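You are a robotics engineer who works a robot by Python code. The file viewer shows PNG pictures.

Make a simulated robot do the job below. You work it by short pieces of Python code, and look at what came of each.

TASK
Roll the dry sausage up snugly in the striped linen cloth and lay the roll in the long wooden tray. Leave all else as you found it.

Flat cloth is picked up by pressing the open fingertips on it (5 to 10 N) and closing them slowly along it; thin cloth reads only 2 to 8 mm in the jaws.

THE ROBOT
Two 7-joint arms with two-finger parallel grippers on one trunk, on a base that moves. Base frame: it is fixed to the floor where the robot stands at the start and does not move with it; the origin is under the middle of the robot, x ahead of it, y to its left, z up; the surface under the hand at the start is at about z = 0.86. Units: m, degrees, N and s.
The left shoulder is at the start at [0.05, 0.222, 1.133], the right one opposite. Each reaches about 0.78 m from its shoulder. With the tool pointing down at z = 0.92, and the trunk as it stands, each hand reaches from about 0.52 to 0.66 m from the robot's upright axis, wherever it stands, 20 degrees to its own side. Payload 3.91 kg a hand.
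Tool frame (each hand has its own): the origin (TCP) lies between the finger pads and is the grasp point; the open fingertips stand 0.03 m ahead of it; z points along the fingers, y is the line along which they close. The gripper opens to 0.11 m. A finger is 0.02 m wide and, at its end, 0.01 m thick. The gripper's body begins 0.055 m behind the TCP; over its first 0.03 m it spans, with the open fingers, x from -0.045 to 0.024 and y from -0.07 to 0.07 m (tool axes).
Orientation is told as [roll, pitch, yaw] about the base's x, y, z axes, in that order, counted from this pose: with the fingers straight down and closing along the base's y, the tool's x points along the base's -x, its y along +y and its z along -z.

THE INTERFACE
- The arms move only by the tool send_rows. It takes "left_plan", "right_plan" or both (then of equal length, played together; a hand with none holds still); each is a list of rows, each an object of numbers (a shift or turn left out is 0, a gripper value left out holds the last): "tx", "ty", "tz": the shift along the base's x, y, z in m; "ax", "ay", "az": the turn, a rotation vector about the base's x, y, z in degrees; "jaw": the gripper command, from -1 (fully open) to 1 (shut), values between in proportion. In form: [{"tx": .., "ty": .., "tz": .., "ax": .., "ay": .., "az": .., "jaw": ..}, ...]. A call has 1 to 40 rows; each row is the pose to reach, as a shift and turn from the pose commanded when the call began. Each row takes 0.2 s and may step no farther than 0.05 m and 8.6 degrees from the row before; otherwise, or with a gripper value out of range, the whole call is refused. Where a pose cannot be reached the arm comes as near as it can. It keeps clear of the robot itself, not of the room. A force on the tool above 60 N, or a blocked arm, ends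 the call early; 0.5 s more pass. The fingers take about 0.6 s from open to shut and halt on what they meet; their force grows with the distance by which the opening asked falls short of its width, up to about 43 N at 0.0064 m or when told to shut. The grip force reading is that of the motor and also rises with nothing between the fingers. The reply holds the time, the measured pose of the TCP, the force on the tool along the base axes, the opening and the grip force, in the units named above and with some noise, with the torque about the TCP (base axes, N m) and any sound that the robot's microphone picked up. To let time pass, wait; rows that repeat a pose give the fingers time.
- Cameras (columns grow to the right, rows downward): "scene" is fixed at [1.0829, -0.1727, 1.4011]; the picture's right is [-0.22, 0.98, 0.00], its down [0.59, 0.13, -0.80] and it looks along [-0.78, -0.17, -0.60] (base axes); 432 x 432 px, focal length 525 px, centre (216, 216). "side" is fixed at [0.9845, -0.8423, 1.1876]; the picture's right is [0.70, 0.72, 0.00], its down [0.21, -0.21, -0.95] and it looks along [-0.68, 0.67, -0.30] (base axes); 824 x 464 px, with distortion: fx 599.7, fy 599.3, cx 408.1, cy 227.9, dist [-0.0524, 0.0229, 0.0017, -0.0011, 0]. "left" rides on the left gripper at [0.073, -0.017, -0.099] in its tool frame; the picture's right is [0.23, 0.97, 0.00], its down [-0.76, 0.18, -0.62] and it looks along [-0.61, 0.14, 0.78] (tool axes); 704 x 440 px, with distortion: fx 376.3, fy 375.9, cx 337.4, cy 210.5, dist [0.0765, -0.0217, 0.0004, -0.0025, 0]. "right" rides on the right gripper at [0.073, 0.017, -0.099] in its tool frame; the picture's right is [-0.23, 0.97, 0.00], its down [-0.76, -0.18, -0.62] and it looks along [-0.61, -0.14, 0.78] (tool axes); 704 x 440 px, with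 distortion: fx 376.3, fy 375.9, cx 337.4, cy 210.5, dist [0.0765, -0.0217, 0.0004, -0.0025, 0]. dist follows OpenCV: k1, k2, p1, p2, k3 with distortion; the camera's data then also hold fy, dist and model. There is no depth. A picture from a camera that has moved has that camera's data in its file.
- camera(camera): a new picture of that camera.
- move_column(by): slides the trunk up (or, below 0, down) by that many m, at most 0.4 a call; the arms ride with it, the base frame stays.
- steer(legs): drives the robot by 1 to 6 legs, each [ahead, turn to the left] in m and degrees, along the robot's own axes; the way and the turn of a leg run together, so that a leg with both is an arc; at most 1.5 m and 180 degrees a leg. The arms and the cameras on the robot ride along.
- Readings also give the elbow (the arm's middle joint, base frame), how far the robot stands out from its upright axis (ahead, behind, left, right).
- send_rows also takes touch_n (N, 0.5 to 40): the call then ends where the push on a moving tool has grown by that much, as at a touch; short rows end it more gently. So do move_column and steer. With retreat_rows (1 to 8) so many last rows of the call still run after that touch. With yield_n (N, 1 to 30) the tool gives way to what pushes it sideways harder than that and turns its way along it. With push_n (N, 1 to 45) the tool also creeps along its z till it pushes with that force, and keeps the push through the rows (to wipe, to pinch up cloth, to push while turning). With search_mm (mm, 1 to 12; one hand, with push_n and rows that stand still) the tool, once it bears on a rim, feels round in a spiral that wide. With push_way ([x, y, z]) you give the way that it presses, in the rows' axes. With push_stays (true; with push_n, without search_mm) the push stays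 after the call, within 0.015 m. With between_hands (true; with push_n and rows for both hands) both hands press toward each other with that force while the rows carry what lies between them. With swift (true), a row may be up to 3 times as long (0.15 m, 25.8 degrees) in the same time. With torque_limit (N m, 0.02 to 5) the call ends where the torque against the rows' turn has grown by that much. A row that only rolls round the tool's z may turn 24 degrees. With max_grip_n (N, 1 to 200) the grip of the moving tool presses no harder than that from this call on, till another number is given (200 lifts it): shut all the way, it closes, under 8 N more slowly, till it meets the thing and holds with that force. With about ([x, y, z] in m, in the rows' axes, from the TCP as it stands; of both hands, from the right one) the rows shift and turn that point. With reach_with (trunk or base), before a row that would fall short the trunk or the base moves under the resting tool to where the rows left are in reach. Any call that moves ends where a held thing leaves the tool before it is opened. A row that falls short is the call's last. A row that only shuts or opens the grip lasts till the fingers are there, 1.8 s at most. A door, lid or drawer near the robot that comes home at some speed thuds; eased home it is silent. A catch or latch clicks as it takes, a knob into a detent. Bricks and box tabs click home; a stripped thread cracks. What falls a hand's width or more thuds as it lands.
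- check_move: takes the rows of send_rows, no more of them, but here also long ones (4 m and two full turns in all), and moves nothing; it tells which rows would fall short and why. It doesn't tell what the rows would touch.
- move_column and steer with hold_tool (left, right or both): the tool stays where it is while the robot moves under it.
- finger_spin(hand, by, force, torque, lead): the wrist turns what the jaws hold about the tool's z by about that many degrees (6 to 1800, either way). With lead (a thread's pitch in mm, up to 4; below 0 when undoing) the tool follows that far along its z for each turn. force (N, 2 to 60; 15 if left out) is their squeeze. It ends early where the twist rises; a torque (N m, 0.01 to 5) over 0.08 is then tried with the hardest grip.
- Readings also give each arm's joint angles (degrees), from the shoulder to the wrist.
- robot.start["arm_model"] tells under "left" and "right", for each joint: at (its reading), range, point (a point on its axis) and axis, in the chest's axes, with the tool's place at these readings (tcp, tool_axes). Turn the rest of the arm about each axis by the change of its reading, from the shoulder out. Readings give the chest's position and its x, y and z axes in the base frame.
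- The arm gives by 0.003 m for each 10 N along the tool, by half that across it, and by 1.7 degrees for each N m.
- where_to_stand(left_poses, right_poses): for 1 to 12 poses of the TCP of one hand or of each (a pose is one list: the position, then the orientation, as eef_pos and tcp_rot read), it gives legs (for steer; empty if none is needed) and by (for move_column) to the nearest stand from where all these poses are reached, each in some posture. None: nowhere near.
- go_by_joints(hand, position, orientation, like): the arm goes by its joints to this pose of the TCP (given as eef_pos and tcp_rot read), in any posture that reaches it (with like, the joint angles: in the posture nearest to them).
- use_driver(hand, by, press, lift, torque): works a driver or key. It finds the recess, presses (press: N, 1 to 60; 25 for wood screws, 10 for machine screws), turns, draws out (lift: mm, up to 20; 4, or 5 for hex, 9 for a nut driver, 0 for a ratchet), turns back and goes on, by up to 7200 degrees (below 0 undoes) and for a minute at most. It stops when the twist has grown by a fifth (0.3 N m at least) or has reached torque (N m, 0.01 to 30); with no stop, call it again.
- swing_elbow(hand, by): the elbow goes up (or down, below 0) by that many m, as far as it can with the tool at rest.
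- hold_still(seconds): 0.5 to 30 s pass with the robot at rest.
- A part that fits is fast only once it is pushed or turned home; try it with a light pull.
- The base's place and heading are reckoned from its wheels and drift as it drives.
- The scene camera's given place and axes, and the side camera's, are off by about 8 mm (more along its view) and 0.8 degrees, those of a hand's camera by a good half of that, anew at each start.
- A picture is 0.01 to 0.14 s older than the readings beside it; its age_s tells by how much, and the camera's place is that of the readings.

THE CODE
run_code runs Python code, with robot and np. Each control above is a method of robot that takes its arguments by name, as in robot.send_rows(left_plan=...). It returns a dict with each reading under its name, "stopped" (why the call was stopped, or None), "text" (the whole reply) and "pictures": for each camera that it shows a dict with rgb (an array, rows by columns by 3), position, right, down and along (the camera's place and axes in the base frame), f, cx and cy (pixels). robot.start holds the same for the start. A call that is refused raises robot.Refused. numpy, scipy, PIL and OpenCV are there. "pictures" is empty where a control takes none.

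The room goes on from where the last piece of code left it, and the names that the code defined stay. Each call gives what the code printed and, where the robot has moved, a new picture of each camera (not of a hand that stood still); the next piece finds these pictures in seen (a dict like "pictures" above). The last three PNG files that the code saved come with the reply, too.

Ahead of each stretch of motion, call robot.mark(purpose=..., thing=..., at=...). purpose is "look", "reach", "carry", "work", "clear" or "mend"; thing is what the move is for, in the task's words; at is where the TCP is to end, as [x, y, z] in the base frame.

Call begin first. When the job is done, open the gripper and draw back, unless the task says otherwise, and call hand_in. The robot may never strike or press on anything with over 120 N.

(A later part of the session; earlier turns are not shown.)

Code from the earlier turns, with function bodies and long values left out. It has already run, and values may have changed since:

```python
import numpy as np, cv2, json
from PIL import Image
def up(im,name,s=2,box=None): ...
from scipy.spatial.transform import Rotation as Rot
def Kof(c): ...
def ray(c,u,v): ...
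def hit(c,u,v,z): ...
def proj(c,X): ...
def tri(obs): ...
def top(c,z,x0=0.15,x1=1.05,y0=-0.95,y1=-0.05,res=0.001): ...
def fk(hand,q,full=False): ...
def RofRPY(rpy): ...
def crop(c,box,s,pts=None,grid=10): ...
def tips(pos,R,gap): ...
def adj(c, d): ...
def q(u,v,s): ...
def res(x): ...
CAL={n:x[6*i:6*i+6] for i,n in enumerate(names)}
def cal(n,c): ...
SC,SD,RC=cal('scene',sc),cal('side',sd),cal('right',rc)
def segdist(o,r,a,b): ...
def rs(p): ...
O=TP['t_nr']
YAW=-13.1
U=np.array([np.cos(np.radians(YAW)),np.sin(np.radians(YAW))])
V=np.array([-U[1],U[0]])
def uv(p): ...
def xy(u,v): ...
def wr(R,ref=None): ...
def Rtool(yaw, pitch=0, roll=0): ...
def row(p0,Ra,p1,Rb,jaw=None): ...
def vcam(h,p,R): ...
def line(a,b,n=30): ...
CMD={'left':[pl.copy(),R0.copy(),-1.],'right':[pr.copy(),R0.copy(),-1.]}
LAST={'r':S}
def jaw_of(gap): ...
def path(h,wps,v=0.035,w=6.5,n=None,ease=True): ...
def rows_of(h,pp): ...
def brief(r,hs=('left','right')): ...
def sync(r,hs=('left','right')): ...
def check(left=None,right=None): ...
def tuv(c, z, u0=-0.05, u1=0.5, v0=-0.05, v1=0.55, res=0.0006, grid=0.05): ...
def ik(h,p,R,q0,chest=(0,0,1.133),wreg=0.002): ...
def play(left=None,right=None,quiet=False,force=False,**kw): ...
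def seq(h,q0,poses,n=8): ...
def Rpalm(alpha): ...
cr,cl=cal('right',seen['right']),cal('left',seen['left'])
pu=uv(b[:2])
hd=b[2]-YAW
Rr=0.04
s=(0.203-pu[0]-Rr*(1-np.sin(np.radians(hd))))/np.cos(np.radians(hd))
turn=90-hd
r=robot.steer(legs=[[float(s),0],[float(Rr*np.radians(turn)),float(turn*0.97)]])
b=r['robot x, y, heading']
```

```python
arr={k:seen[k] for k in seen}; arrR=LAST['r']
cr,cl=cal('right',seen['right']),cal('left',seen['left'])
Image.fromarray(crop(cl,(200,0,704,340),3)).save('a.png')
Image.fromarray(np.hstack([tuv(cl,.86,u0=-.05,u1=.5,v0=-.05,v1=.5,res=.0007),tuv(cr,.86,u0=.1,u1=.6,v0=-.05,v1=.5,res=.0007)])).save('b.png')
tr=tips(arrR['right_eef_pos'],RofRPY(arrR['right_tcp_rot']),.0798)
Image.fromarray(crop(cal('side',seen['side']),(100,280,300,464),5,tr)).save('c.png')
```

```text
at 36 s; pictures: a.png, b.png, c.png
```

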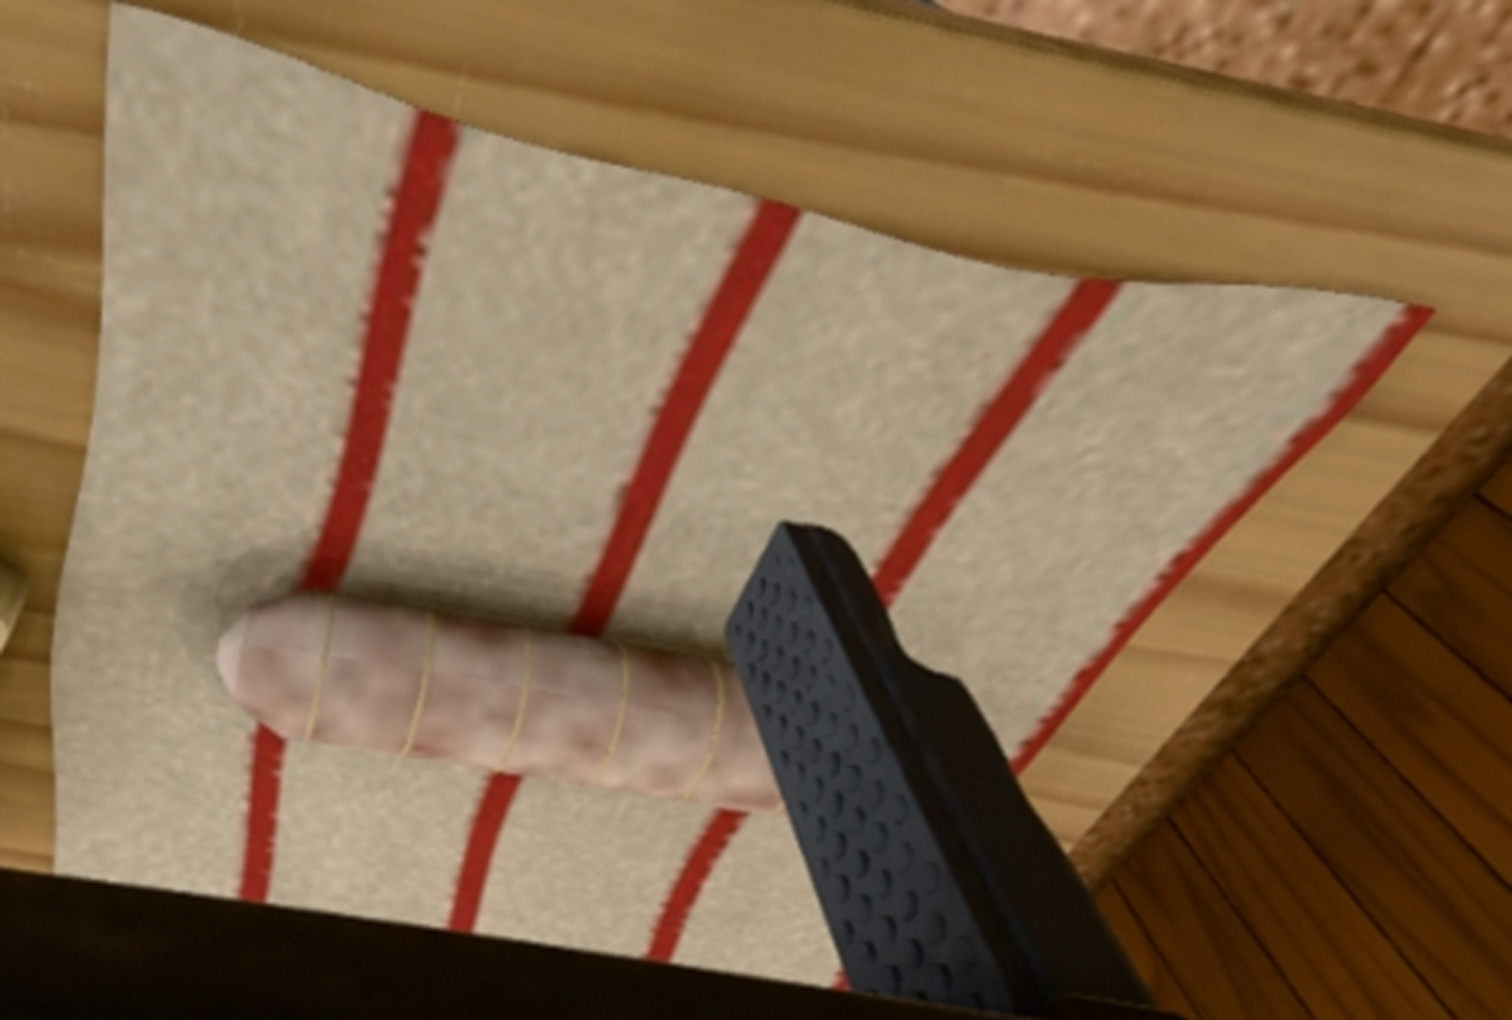

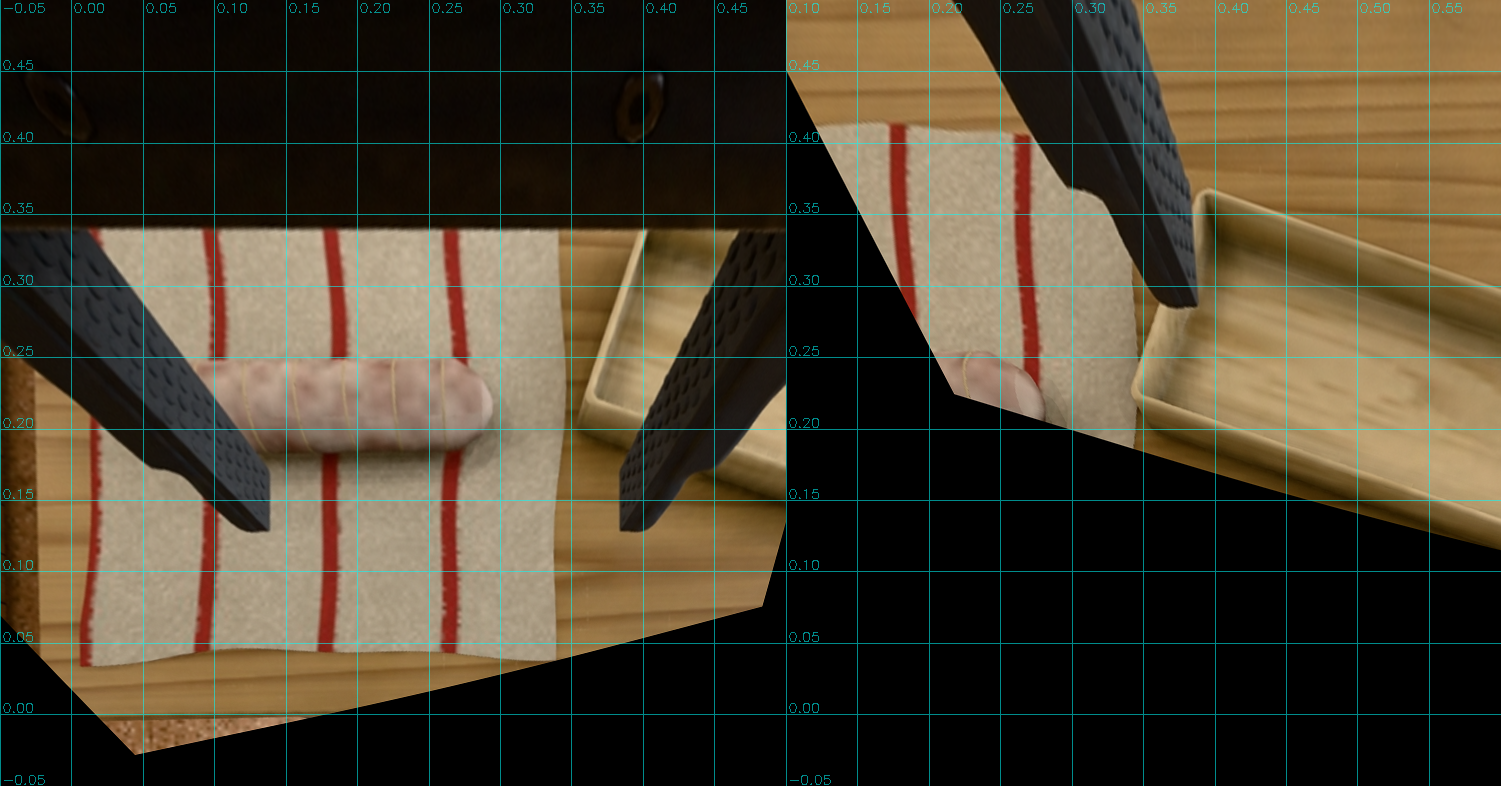

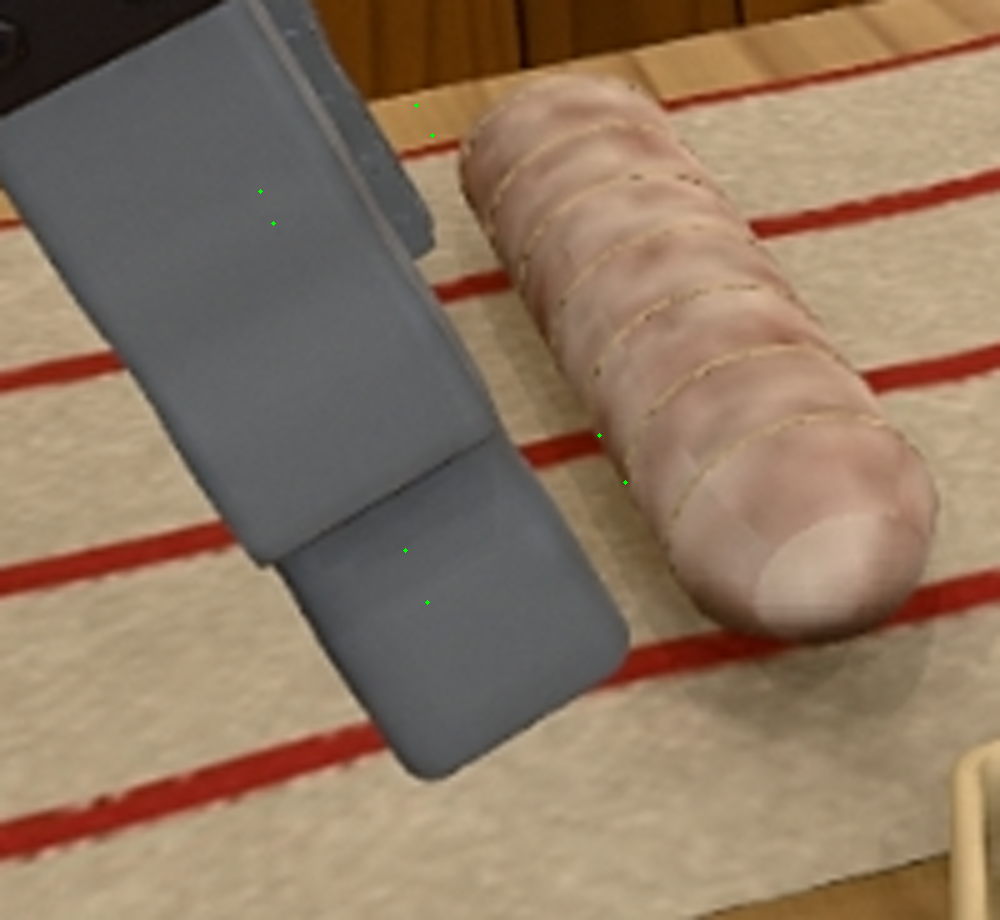

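```python
O0,U0,V0,YAW0=O.copy(),U.copy(),V.copy(),YAW
def refit(meas_xy,true_uv):
    global O,U,V,YAW
    A=np.array(true_uv,float);B=np.array(meas_xy,float)[:,:2];a=A-A.mean(0);b=B-B.mean(0)
    th=np.arctan2((a[:,0]*b[:,1]-a[:,1]*b[:,0]).sum(),(a*b).sum())
    U=np.array([np.cos(th),np.sin(th)]);V=np.array([-U[1],U[0]]);YAW=np.degrees(th);O=B.mean(0)-A.mean(0)[0]*U-A.mean(0)[1]*V
    print('yaw',YAW,'O',O,'res',np.round((np.array([uv(p) for p in B])-A)*1000,1).tolist())
_m=[hit(cl,200+u/3-.5,v/3-.5,.86) for u,v in [(1435,310),(1102,280),(783,203),(441,116),(112,2)]]+[np.r_[xy(.178,.4135),0],np.r_[xy(.2655,.406),0]]
refit(_m,[(.0305,.0346),(.116,.0435),(.2025,.042),(.291,.0392),(.3665,.0315),(.2103,.404),(.2977,.3957)])
def cal(n,c):
    c=adj(c,CAL[n])
    if n in('scene','side'):
        Rz=Rot.from_euler('z',YAW-YAW0,degrees=True).as_matrix()
        c['position']=Rz@(c['position']-np.r_[O0,0])+np.r_[O,0]
        for k in('right','down','along'): c[k]=Rz@c[k]
    return c
def T(u,v,z): return np.r_[xy(u,v),z]
def Tuv(p): return np.r_[uv(p),p[2]]
b=arrR['robot x, y, heading']; print('stand',uv(b[:2]),b[2]-YAW)
def toRobot(p,R,r=None):
    r=r or LAST['r']; M=np.array(r['chest axes']).T; return M.T@(np.array(p)-r['chest position'])+[0,0,1.133],M.T@R
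def fromRobot(p,r=None):
    r=r or LAST['r']; M=np.array(r['chest axes']).T; return M@np.array(p)+r['chest position']
RP=Rtool(YAW+180)
pL=T(.11,.0435+.037,.95); pR=T(.29,.039+.037,.98)
qR,e=ik('right',*toRobot(pR,RP),[73,29,-79,102,76,-95,-19]); print(qR,e)
q0=np.array(arrR['right_joint angles'])
for t in np.linspace(0,1,9):
    p,Rt,pts,_=fk('right',q0+(qR-q0)*t,True); print(Tuv(fromRobot(p)),Tuv(fromRobot(pts[3])),Rt[:,2])
pp=path('left',[(pL,RP,jaw_of(.05))],v=.03,w=7); print(len(pp),check(left=pp))
pp=path('left',[(pL,RP,jaw_of(.05)),(pL-[0,0,.061],RP),(T(.11,.24,.95),RP)],v=.03,w=7); print(len(pp),check(left=pp))
tr=tips(arrR['right_eef_pos'],RofRPY(arrR['right_tcp_rot']),.0798)
Image.fromarray(crop(cal('side',arr['side']),(100,280,300,464),4,tr)).save('c.png')
```

```text
yaw -11.95584037184897 O [ 0.1885 -0.7203] res [[1.2, -1.7], [1.0, -1.9], [0.6, -2.7], [-1.9, -2.0], [-2.3, -0.9], [0.8, 5.0], [0.7, 4.1]]
stand [ 0.2193 -0.3433] 88.65584037184897
[  82.5912   23.9983  -73.447    99.4721   85.4093 -104.3929  -17.3357] 0.000235123034926743
[0.5073 0.0851 1.0605] [ 0.6803 -0.2064  1.2807] [ 0.3467 -0.0041 -0.938 ]
[0.5921 0.0669 1.0588] [ 0.7144 -0.2594  1.2419] [ 0.3483 -0.0075 -0.9373]
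[0.6328 0.0466 1.0281] [ 0.7343 -0.2879  1.1834] [ 0.3175  0.0769 -0.9451]
[0.6257 0.0414 0.9847] [ 0.7388 -0.2855  1.1185] [ 0.2642  0.2159 -0.94  ]
[0.5775 0.0527 0.9491] [ 0.7274 -0.2526  1.0624] [ 0.1806  0.354  -0.9176]
[0.5028 0.0704 0.9342] [ 0.701 -0.197  1.028] [ 0.0682  0.4308 -0.8999]
[0.4196 0.0818 0.9399] [ 0.661  -0.1312  1.0231] [-0.0395  0.4008 -0.9153]
[0.345  0.0821 0.9579] [ 0.6099 -0.0699  1.049 ] [-0.081   0.2495 -0.965 ]
[0.29  0.076 0.98 ] [ 0.5507 -0.0263  1.0999] [-0.0004 -0.0001 -1.    ]
15 every row is in reach
24 every row is in reach
at 36 s; pictures: scene, side, c.png
```

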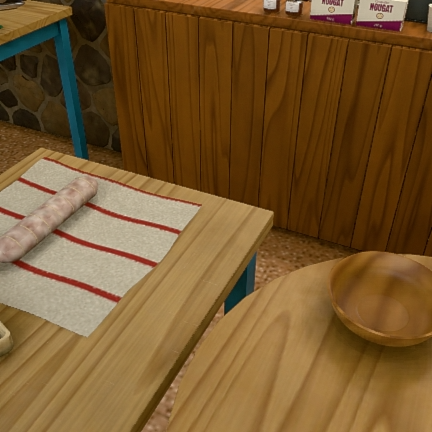

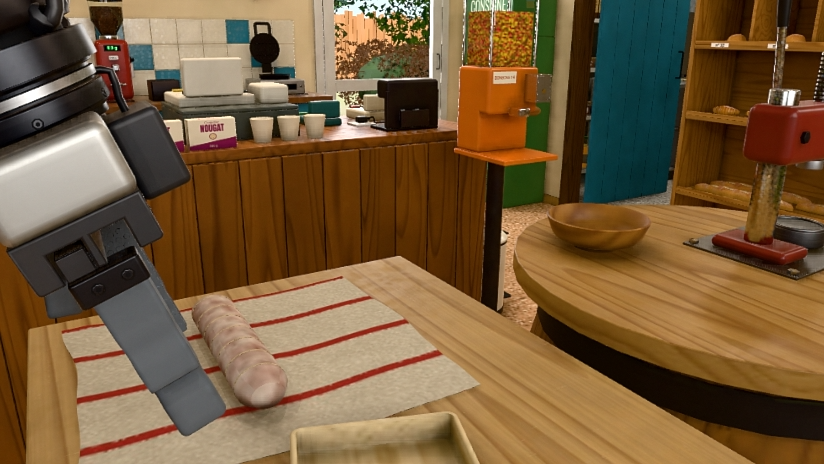

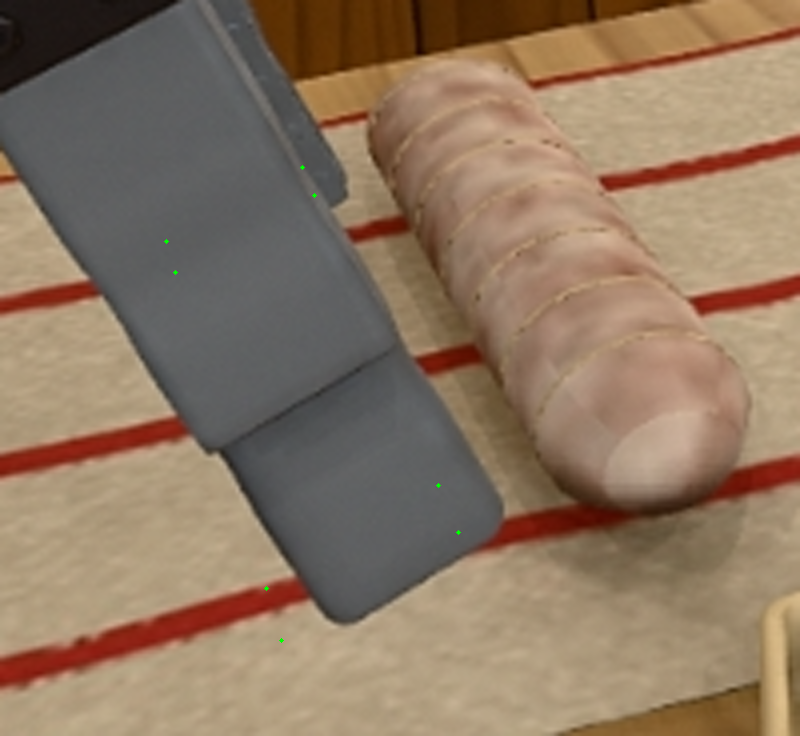

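```python
robot.mark(purpose='reach',thing='striped linen cloth',at=list(map(float,T(.11,.0805,.889))))
pL=T(.11,.0435+.037,.93)
r=play(left=path('left',[(T(.135,.077,.985),Rtool(YAW+165),jaw_of(.06)),(pL,RP,jaw_of(.05))],v=.03,w=7))
pR=T(.29,.039+.037,1.005)
qR,e=ik('right',*toRobot(pR,RP),[80,26,-75,100,82,-100,-18]); print(qR,e)
robot.mark(purpose='reach',thing='striped linen cloth',at=list(map(float,T(.29,.076,.889))))
r=robot.go_by_joints(hand='right',position=list(map(float,pR)),orientation=list(map(float,wr(RP))),like=list(map(float,qR))); LAST['r']=r; brief(r); sync(r,('right',))
print(Tuv(r['right_eef_pos']),Tuv(r['left_eef_pos']))
```

```text
left [ 0.3126 -0.6635  0.9287] [0.1, 0.2, 168.0] F [-0.1, -0.1, -0.4] gap 0.0497 0.0 q [89.5, 35.6, -91.6, 104.6, -90.8, 88.2, -19.8] elb [0.032, -0.7227, 1.13]
t 39.5 stopped None base [0.3319, -1.1015, 76.7] chest [0.329, -1.1053, 1.1298]
[  85.5081   23.5981  -72.141    98.6082   88.225  -106.4619  -17.1326] 0.00014364022697971356
left [ 0.3125 -0.6636  0.9287] [0.0, 0.2, 167.9] F [0.2, 0.3, -0.4] gap 0.0497 0.1 q [90.4, 35.5, -92.8, 104.6, -90.4, 87.4, -19.9] elb [0.0296, -0.7249, 1.1318]
right [ 0.4892 -0.7067  1.0047] [0.2, -0.3, 168.1] F [-0.9, 1.0, 0.2] gap 0.0798 0.1 q [89.1, 24.7, -76.9, 98.9, 91.4, -102.5, -17.0] elb [0.7261, -0.8611, 1.1335]
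t 44.0 stopped None base [0.3319, -1.1015, 76.7] chest [0.3298, -1.1051, 1.1316]
[0.2914 0.0756 1.0047] [0.1096 0.0812 0.9287]
at 44 s; pictures: scene, right, left, side
```

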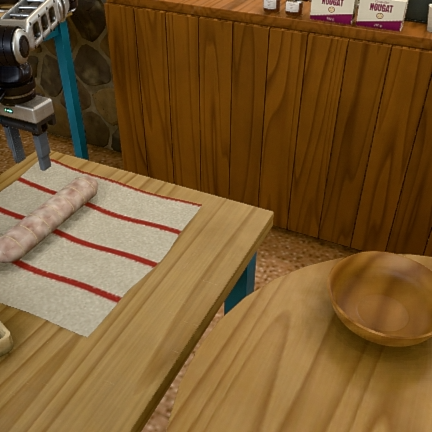

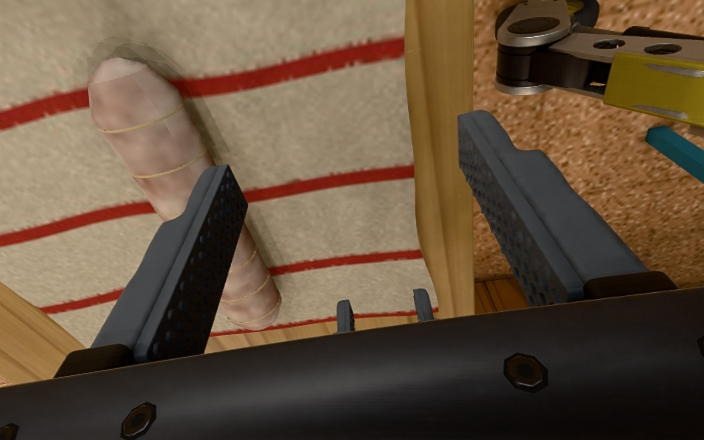

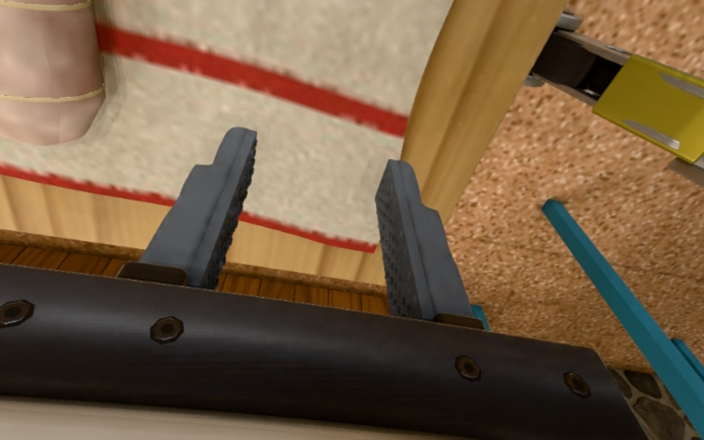

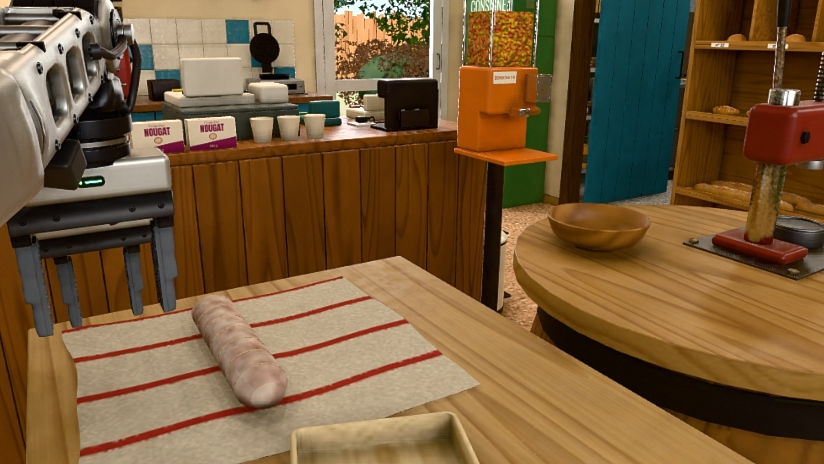

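```python
cr,cl,cs=cal('right',seen['right']),cal('left',seen['left']),cal('side',seen['side'])
Image.fromarray(np.hstack([tuv(cl,.86,u0=0,u1=.2,v0=-.02,v1=.25,res=.0004,grid=.02),tuv(cr,.86,u0=0.0,u1=.38,v0=-.02,v1=.25,res=.0004,grid=.02)])).save('a.png')
r=LAST['r']
tr=np.vstack([tips(r[h+'_eef_pos'],RofRPY(r[h+'_tcp_rot']),r[h+'_finger_gap']) for h in('left','right')])
Image.fromarray(crop(cs,(10,240,210,360),6,tr)).save('b.png')
Image.fromarray(np.vstack([crop(cl,(150,80,550,260),3,tr[:8]),crop(cr,(150,80,550,340),3,tr)])).save('c.png')
```

```text
at 44 s; pictures: a.png, b.png, c.png
```

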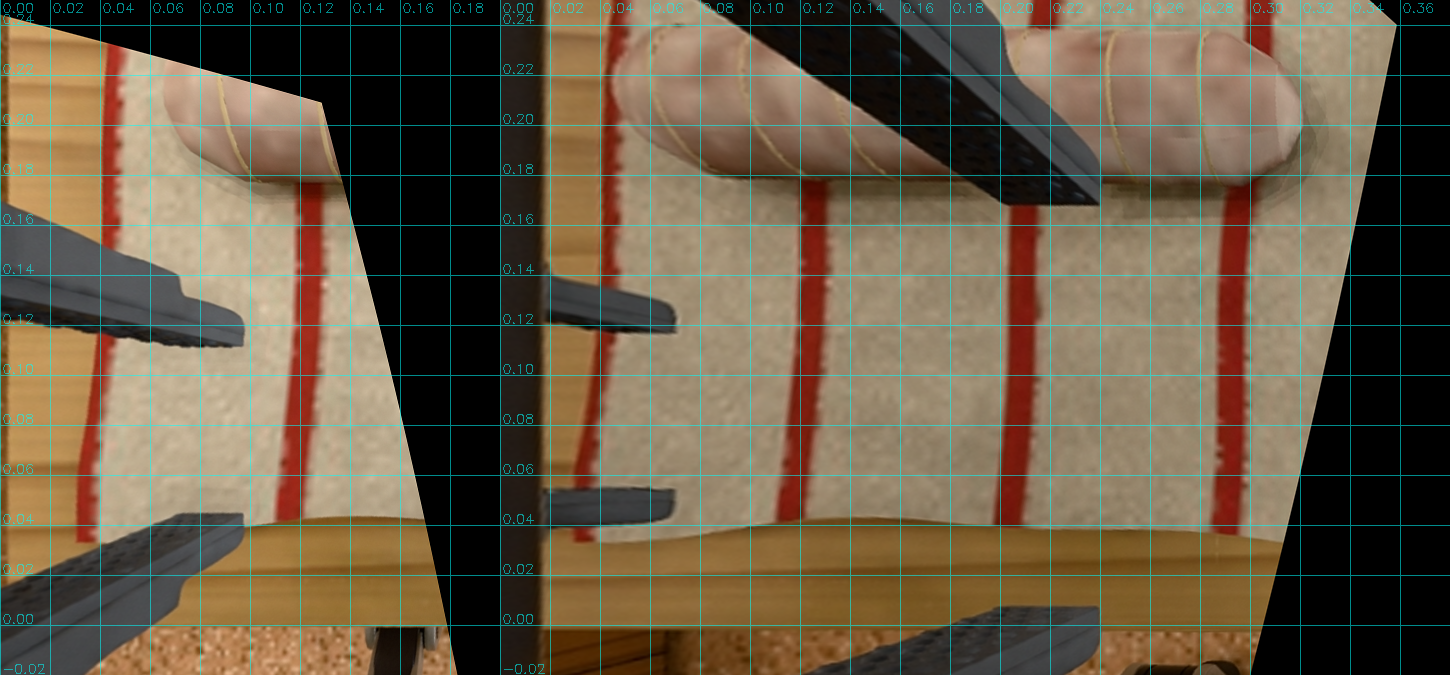

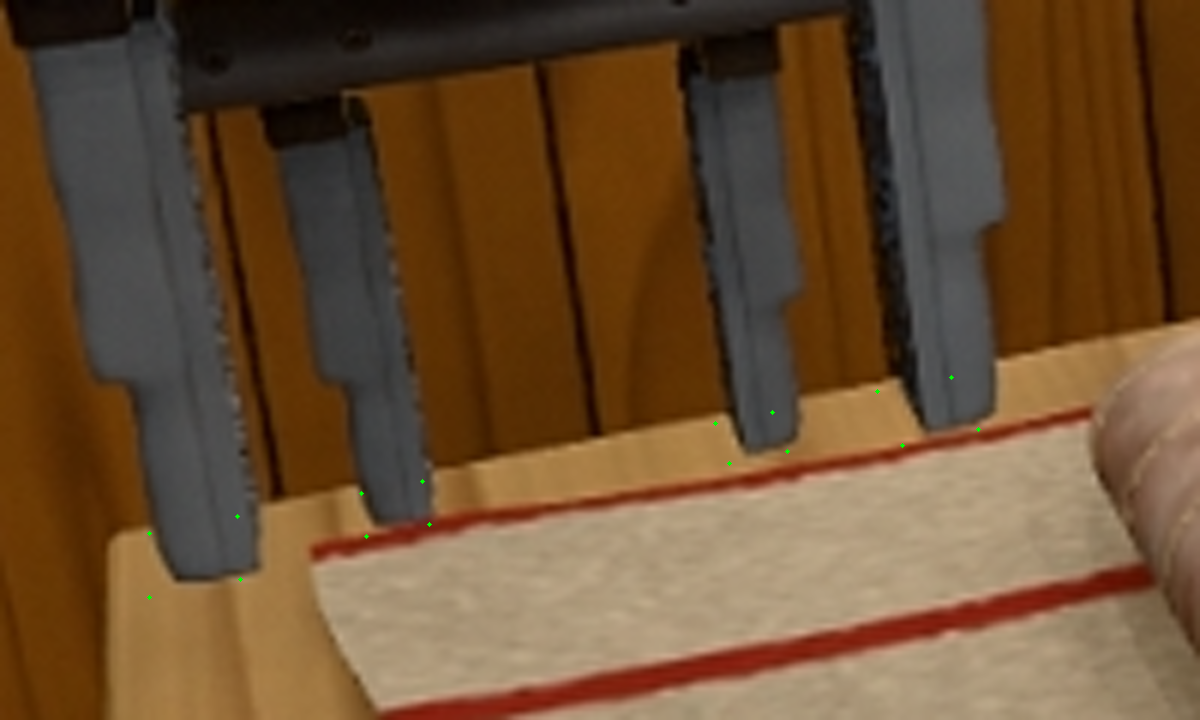

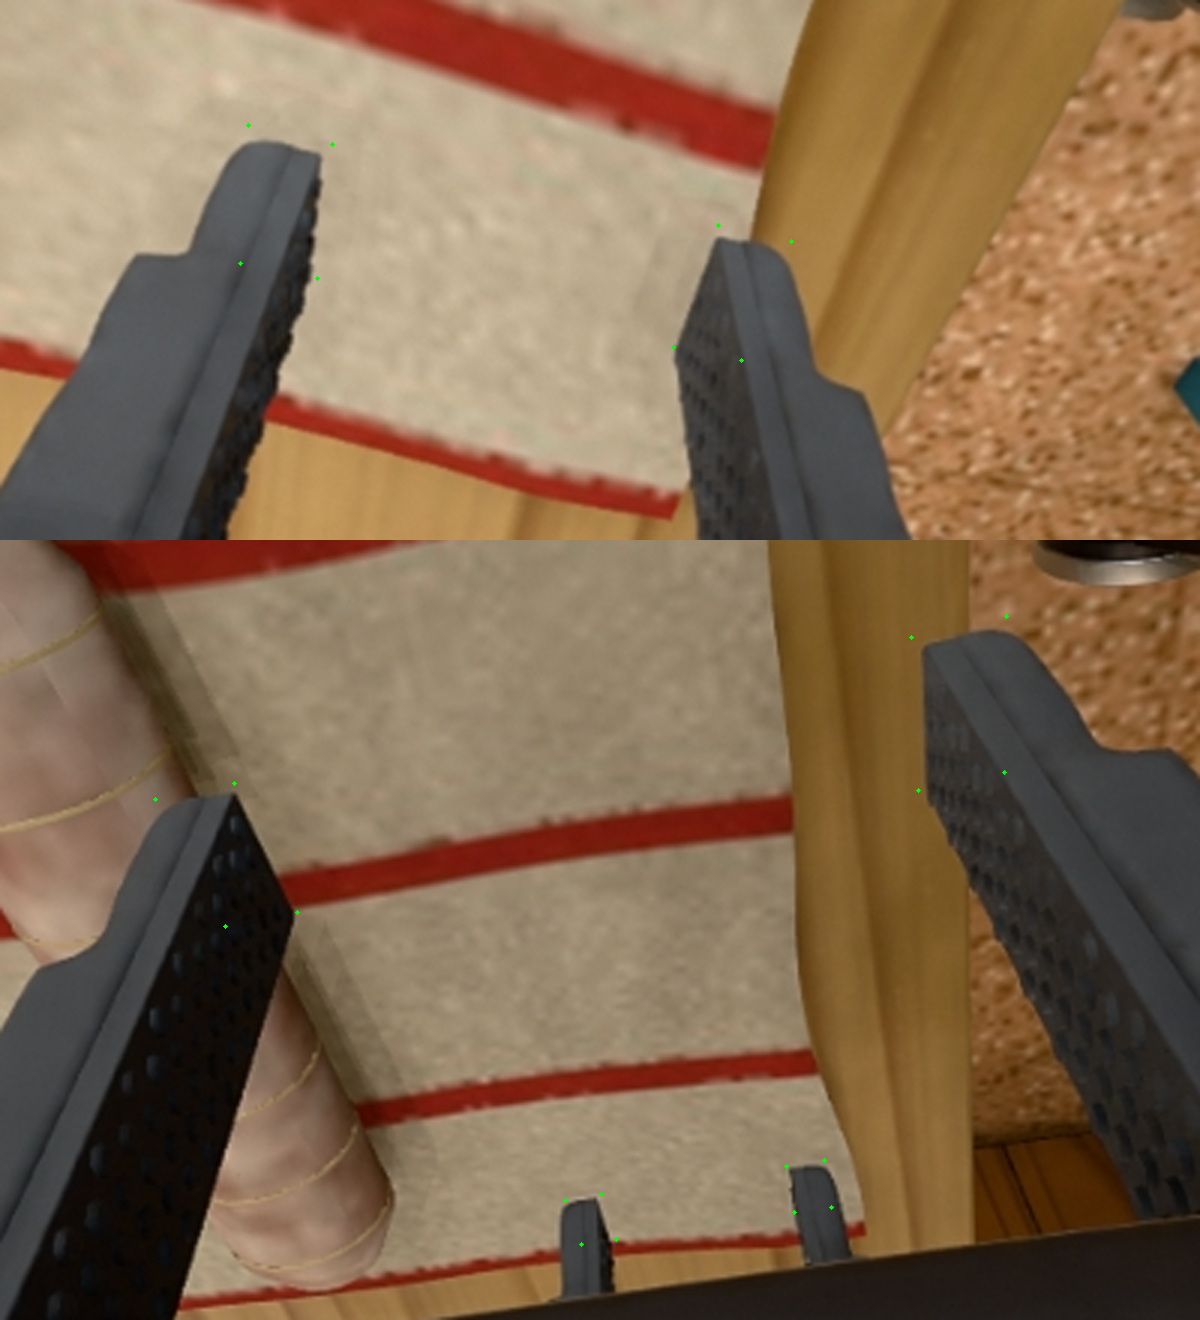

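```python
sync(LAST['r'],('right',))
aL,aR=T(.11,.078,.899),T(.29,.076,.899)
robot.mark(purpose='reach',thing='striped linen cloth',at=list(map(float,T(.29,.076,.891))))
r=play(left=path('left',[(aL,RP,jaw_of(.05))],n=6),right=path('right',[(aR,RP,jaw_of(.05))],n=6))
r=play(left=path('left',[(aL-[0,0,.014],RP)],n=7,ease=False),right=path('right',[(aR-[0,0,.014],RP)],n=7,ease=False),touch_n=4)
print(Tuv(r['left_eef_pos']),Tuv(r['right_eef_pos']))
```

```text
left [ 0.3111 -0.6658  0.8982] [0.0, 0.2, 167.9] F [0.3, -1.4, -0.5] gap 0.0497 0.1 q [87.2, 35.6, -94.7, 105.0, -93.9, 84.4, -19.4] elb [0.0331, -0.7231, 1.1146]
right [ 0.4866 -0.7047  0.8979] [-0.1, 0.3, 168.0] F [0.3, 0.0, -0.2] gap 0.0496 0.1 q [78.3, 25.1, -83.7, 99.3, 79.5, -93.1, -17.9] elb [0.7255, -0.866, 1.0756]
t 45.5 stopped None base [0.3319, -1.1015, 76.7] chest [0.3298, -1.1052, 1.1316]
left [ 0.3138 -0.6672  0.8904] [-0.1, 0.1, 167.7] F [-0.3, 0.3, 0.6] gap 0.0497 0.0 q [86.4, 35.2, -95.0, 104.5, -94.6, 83.9, -19.3] elb [0.0318, -0.7222, 1.1168]
right [ 0.4873 -0.7058  0.8926] [-0.1, 0.3, 168.1] F [0.2, 0.0, 0.4] gap 0.0496 0.1 q [77.7, 25.2, -84.0, 99.4, 78.9, -92.6, -17.9] elb [0.7229, -0.8651, 1.0751]
t 47.1 stopped stopped in row 6 (left hand): the force on the tool changed by as much as was asked; the commanded pose now lies on the row's line, as far along as the tool got base [0.3319, -1.1015, 76.7] chest [0.3297, -1.1053, 1.1315]
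[0.1116 0.078  0.8904] [0.2893 0.0761 0.8926]
at 47 s; pictures: scene, right, left, side
```

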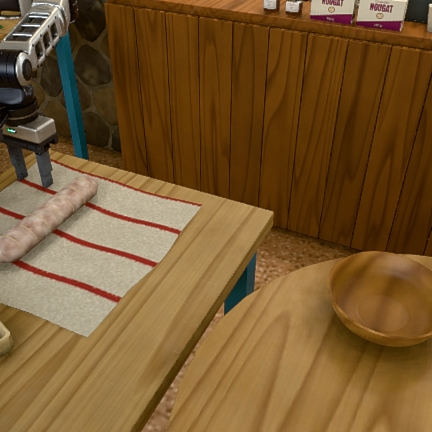

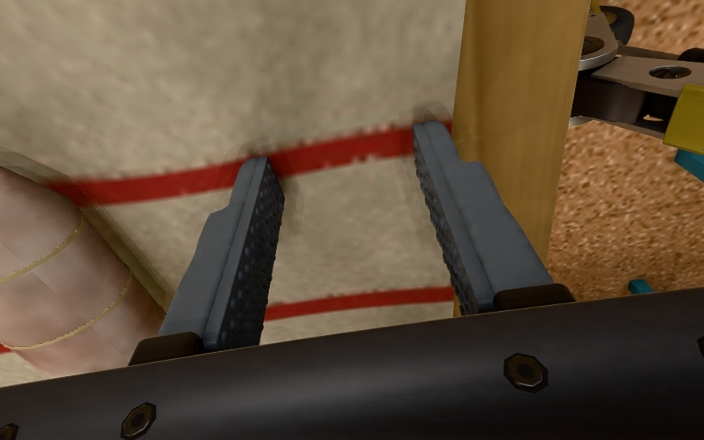

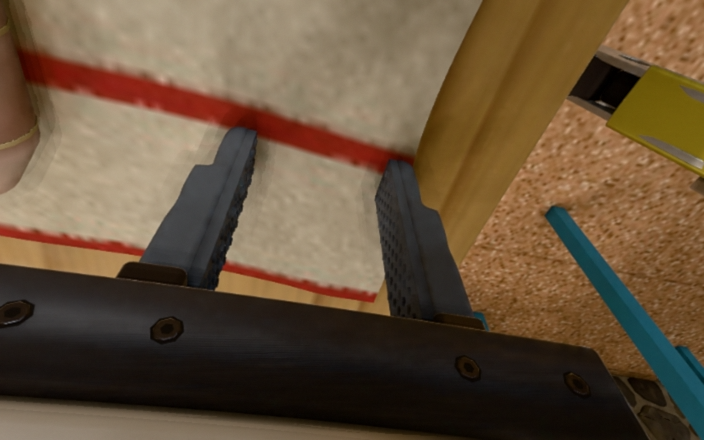

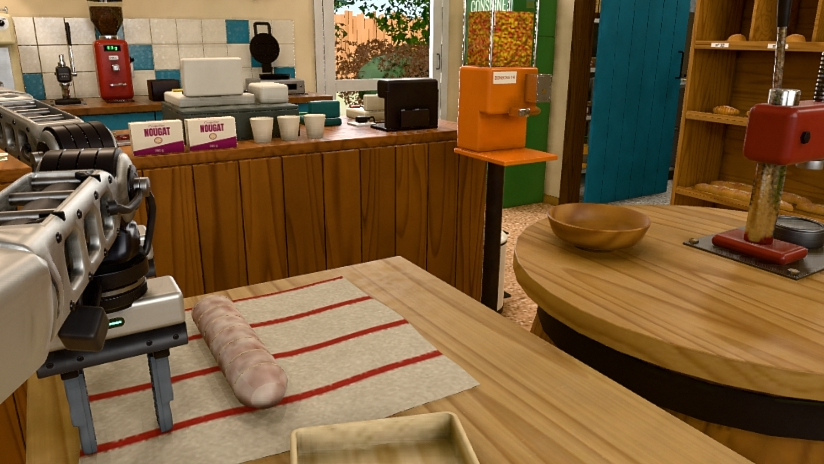

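```python
robot.mark(purpose='work',thing='striped linen cloth',at=list(map(float,T(.29,.099,.89))))
hold=lambda h,n,j=None:[(CMD[h][0].copy(),CMD[h][1],CMD[h][2] if j is None else j)]*n
CMD['left'][2]=CMD['right'][2]=jaw_of(.05)
r=play(left=hold('left',4),right=hold('right',4),push_n=7,max_grip_n=200,force=True)
assert min(r['left_force'][2],r['right_force'][2])>4
V3=np.r_[V,0]; U3=np.r_[U,0]; Z3=np.array([0,0,1.])
def closing(h):
    p,R,_=CMD[h]; gaps=list(np.linspace(.05,.006,12)[1:])+[0,0]
    return [(p+V3*(.05-max(g,.005))/2,R,jaw_of(g)) for g in gaps]
r=play(left=closing('left'),right=closing('right'),push_n=7,force=True)
print(Tuv(r['left_eef_pos']),Tuv(r['right_eef_pos']))
```

```text
left [ 0.3137 -0.6671  0.8901] [-0.1, 0.2, 167.8] F [0.0, -0.5, 10.2] gap 0.0497 0.1 q [86.3, 35.2, -95.0, 104.3, -94.6, 83.8, -19.5] elb [0.034, -0.7227, 1.1081]
right [ 0.4863 -0.7052  0.8911] [0.0, 0.1, 168.1] F [0.1, 0.8, 6.2] gap 0.0496 0.0 q [77.4, 25.1, -84.0, 99.0, 78.9, -92.5, -18.2] elb [0.7249, -0.8669, 1.0726]
t 48.2 stopped None base [0.3319, -1.1015, 76.7] chest [0.3307, -1.1044, 1.1305]
left [ 0.3188 -0.6456  0.8913] [-0.1, 0.2, 167.7] F [-1.8, -1.8, 7.6] gap 0.0023 4.7 q [86.1, 33.4, -94.5, 98.8, -94.1, 83.9, -23.2] elb [0.0414, -0.718, 1.112]
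right [ 0.4903 -0.6848  0.8912] [-0.1, 0.2, 168.2] F [-0.9, -0.5, 6.1] gap 0.0017 43.0 q [77.8, 23.4, -83.7, 93.6, 78.7, -92.1, -22.1] elb [0.7178, -0.8605, 1.0717]
t 55.9 stopped None base [0.3319, -1.1015, 76.7] chest [0.3306, -1.1046, 1.1305]
[0.112  0.1001 0.8913] [0.2879 0.0973 0.8912]
at 56 s; pictures: scene, right, left, side
```

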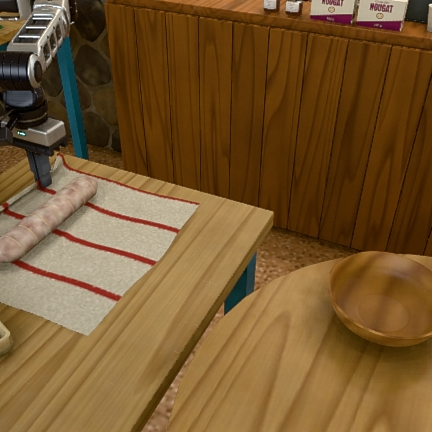

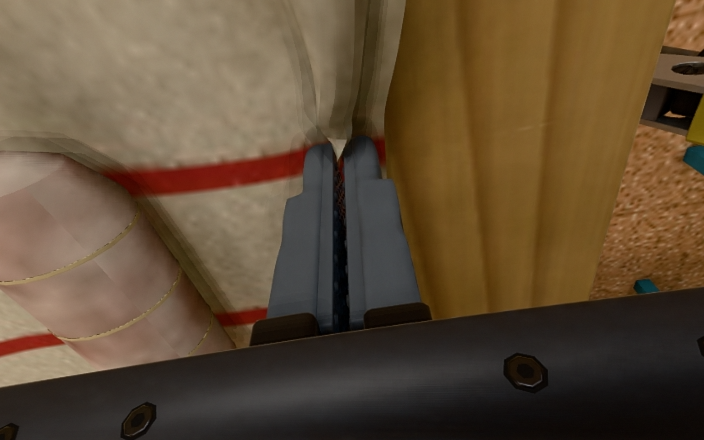

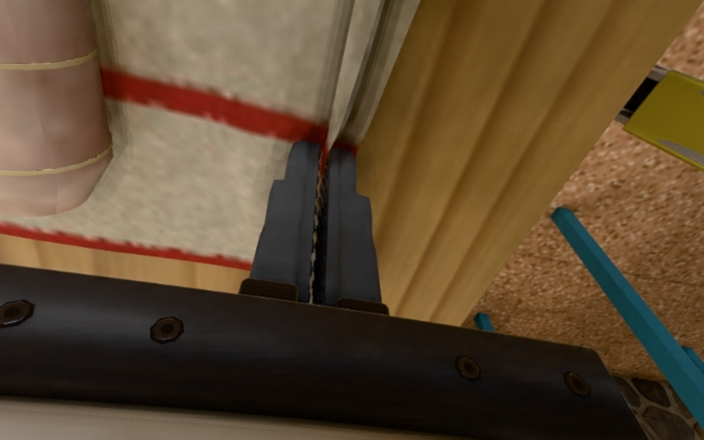

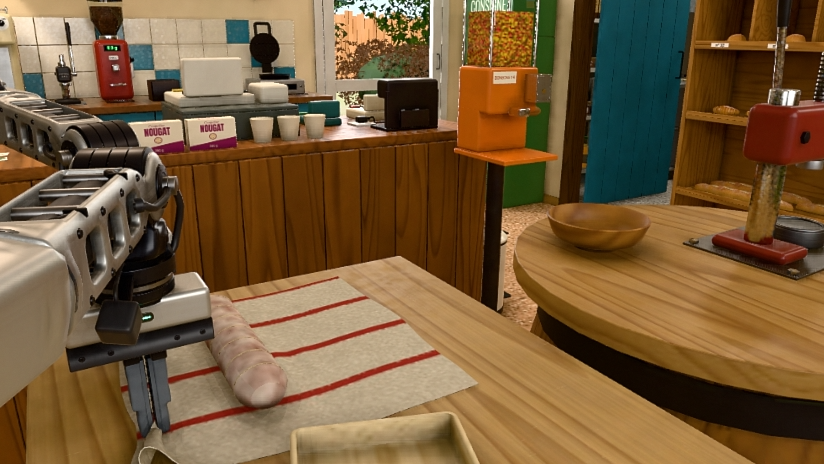

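```python
def snap(names=('scene','side','left','right')):
    return {n:cal(n,robot.camera(camera=n)['pictures'][n]) for n in names}
CMD['left'][2]=CMD['right'][2]=1.0
VC,ZC=.192,.886
def both(pts,n,R=RP,jaw=None,**k):
    return dict(left=path('left',[(T(.112,VC+a,ZC+b+.03),R,jaw) for a,b in pts],n=n,**k),right=path('right',[(T(.288,VC+a,ZC+b+.03),R,jaw) for a,b in pts],n=n,**k))
robot.mark(purpose='work',thing='striped linen cloth',at=list(map(float,T(.288,VC+.06,.945))))
r=play(**both([(-.087,0),(-.067,.027),(-.032,.044)],9))
s=snap(('scene','side'))
Image.fromarray(crop(s['side'],(30,250,400,464),4)).save('a.png')
Image.fromarray(crop(s['scene'],(0,110,230,350),4)).save('b.png')
```

```text
left [ 0.3291 -0.5862  0.959 ] [0.1, 0.1, 168.3] F [1.2, -0.1, -0.1] gap 0.0022 4.9 q [92.1, 27.7, -90.1, 82.6, -88.1, 91.2, -33.6] elb [0.0682, -0.7106, 1.1414]
right [ 0.5047 -0.6222  0.9565] [-0.1, 0.2, 167.7] F [-0.7, -0.3, 0.4] gap 0.0017 43.0 q [85.0, 16.9, -79.3, 75.7, 82.8, -97.8, -33.1] elb [0.69, -0.84, 1.1094]
t 58.2 stopped None base [0.3319, -1.1015, 76.7] chest [0.3298, -1.1037, 1.1311]
at 59 s; pictures: scene, right, left, side, a.png, b.png
```

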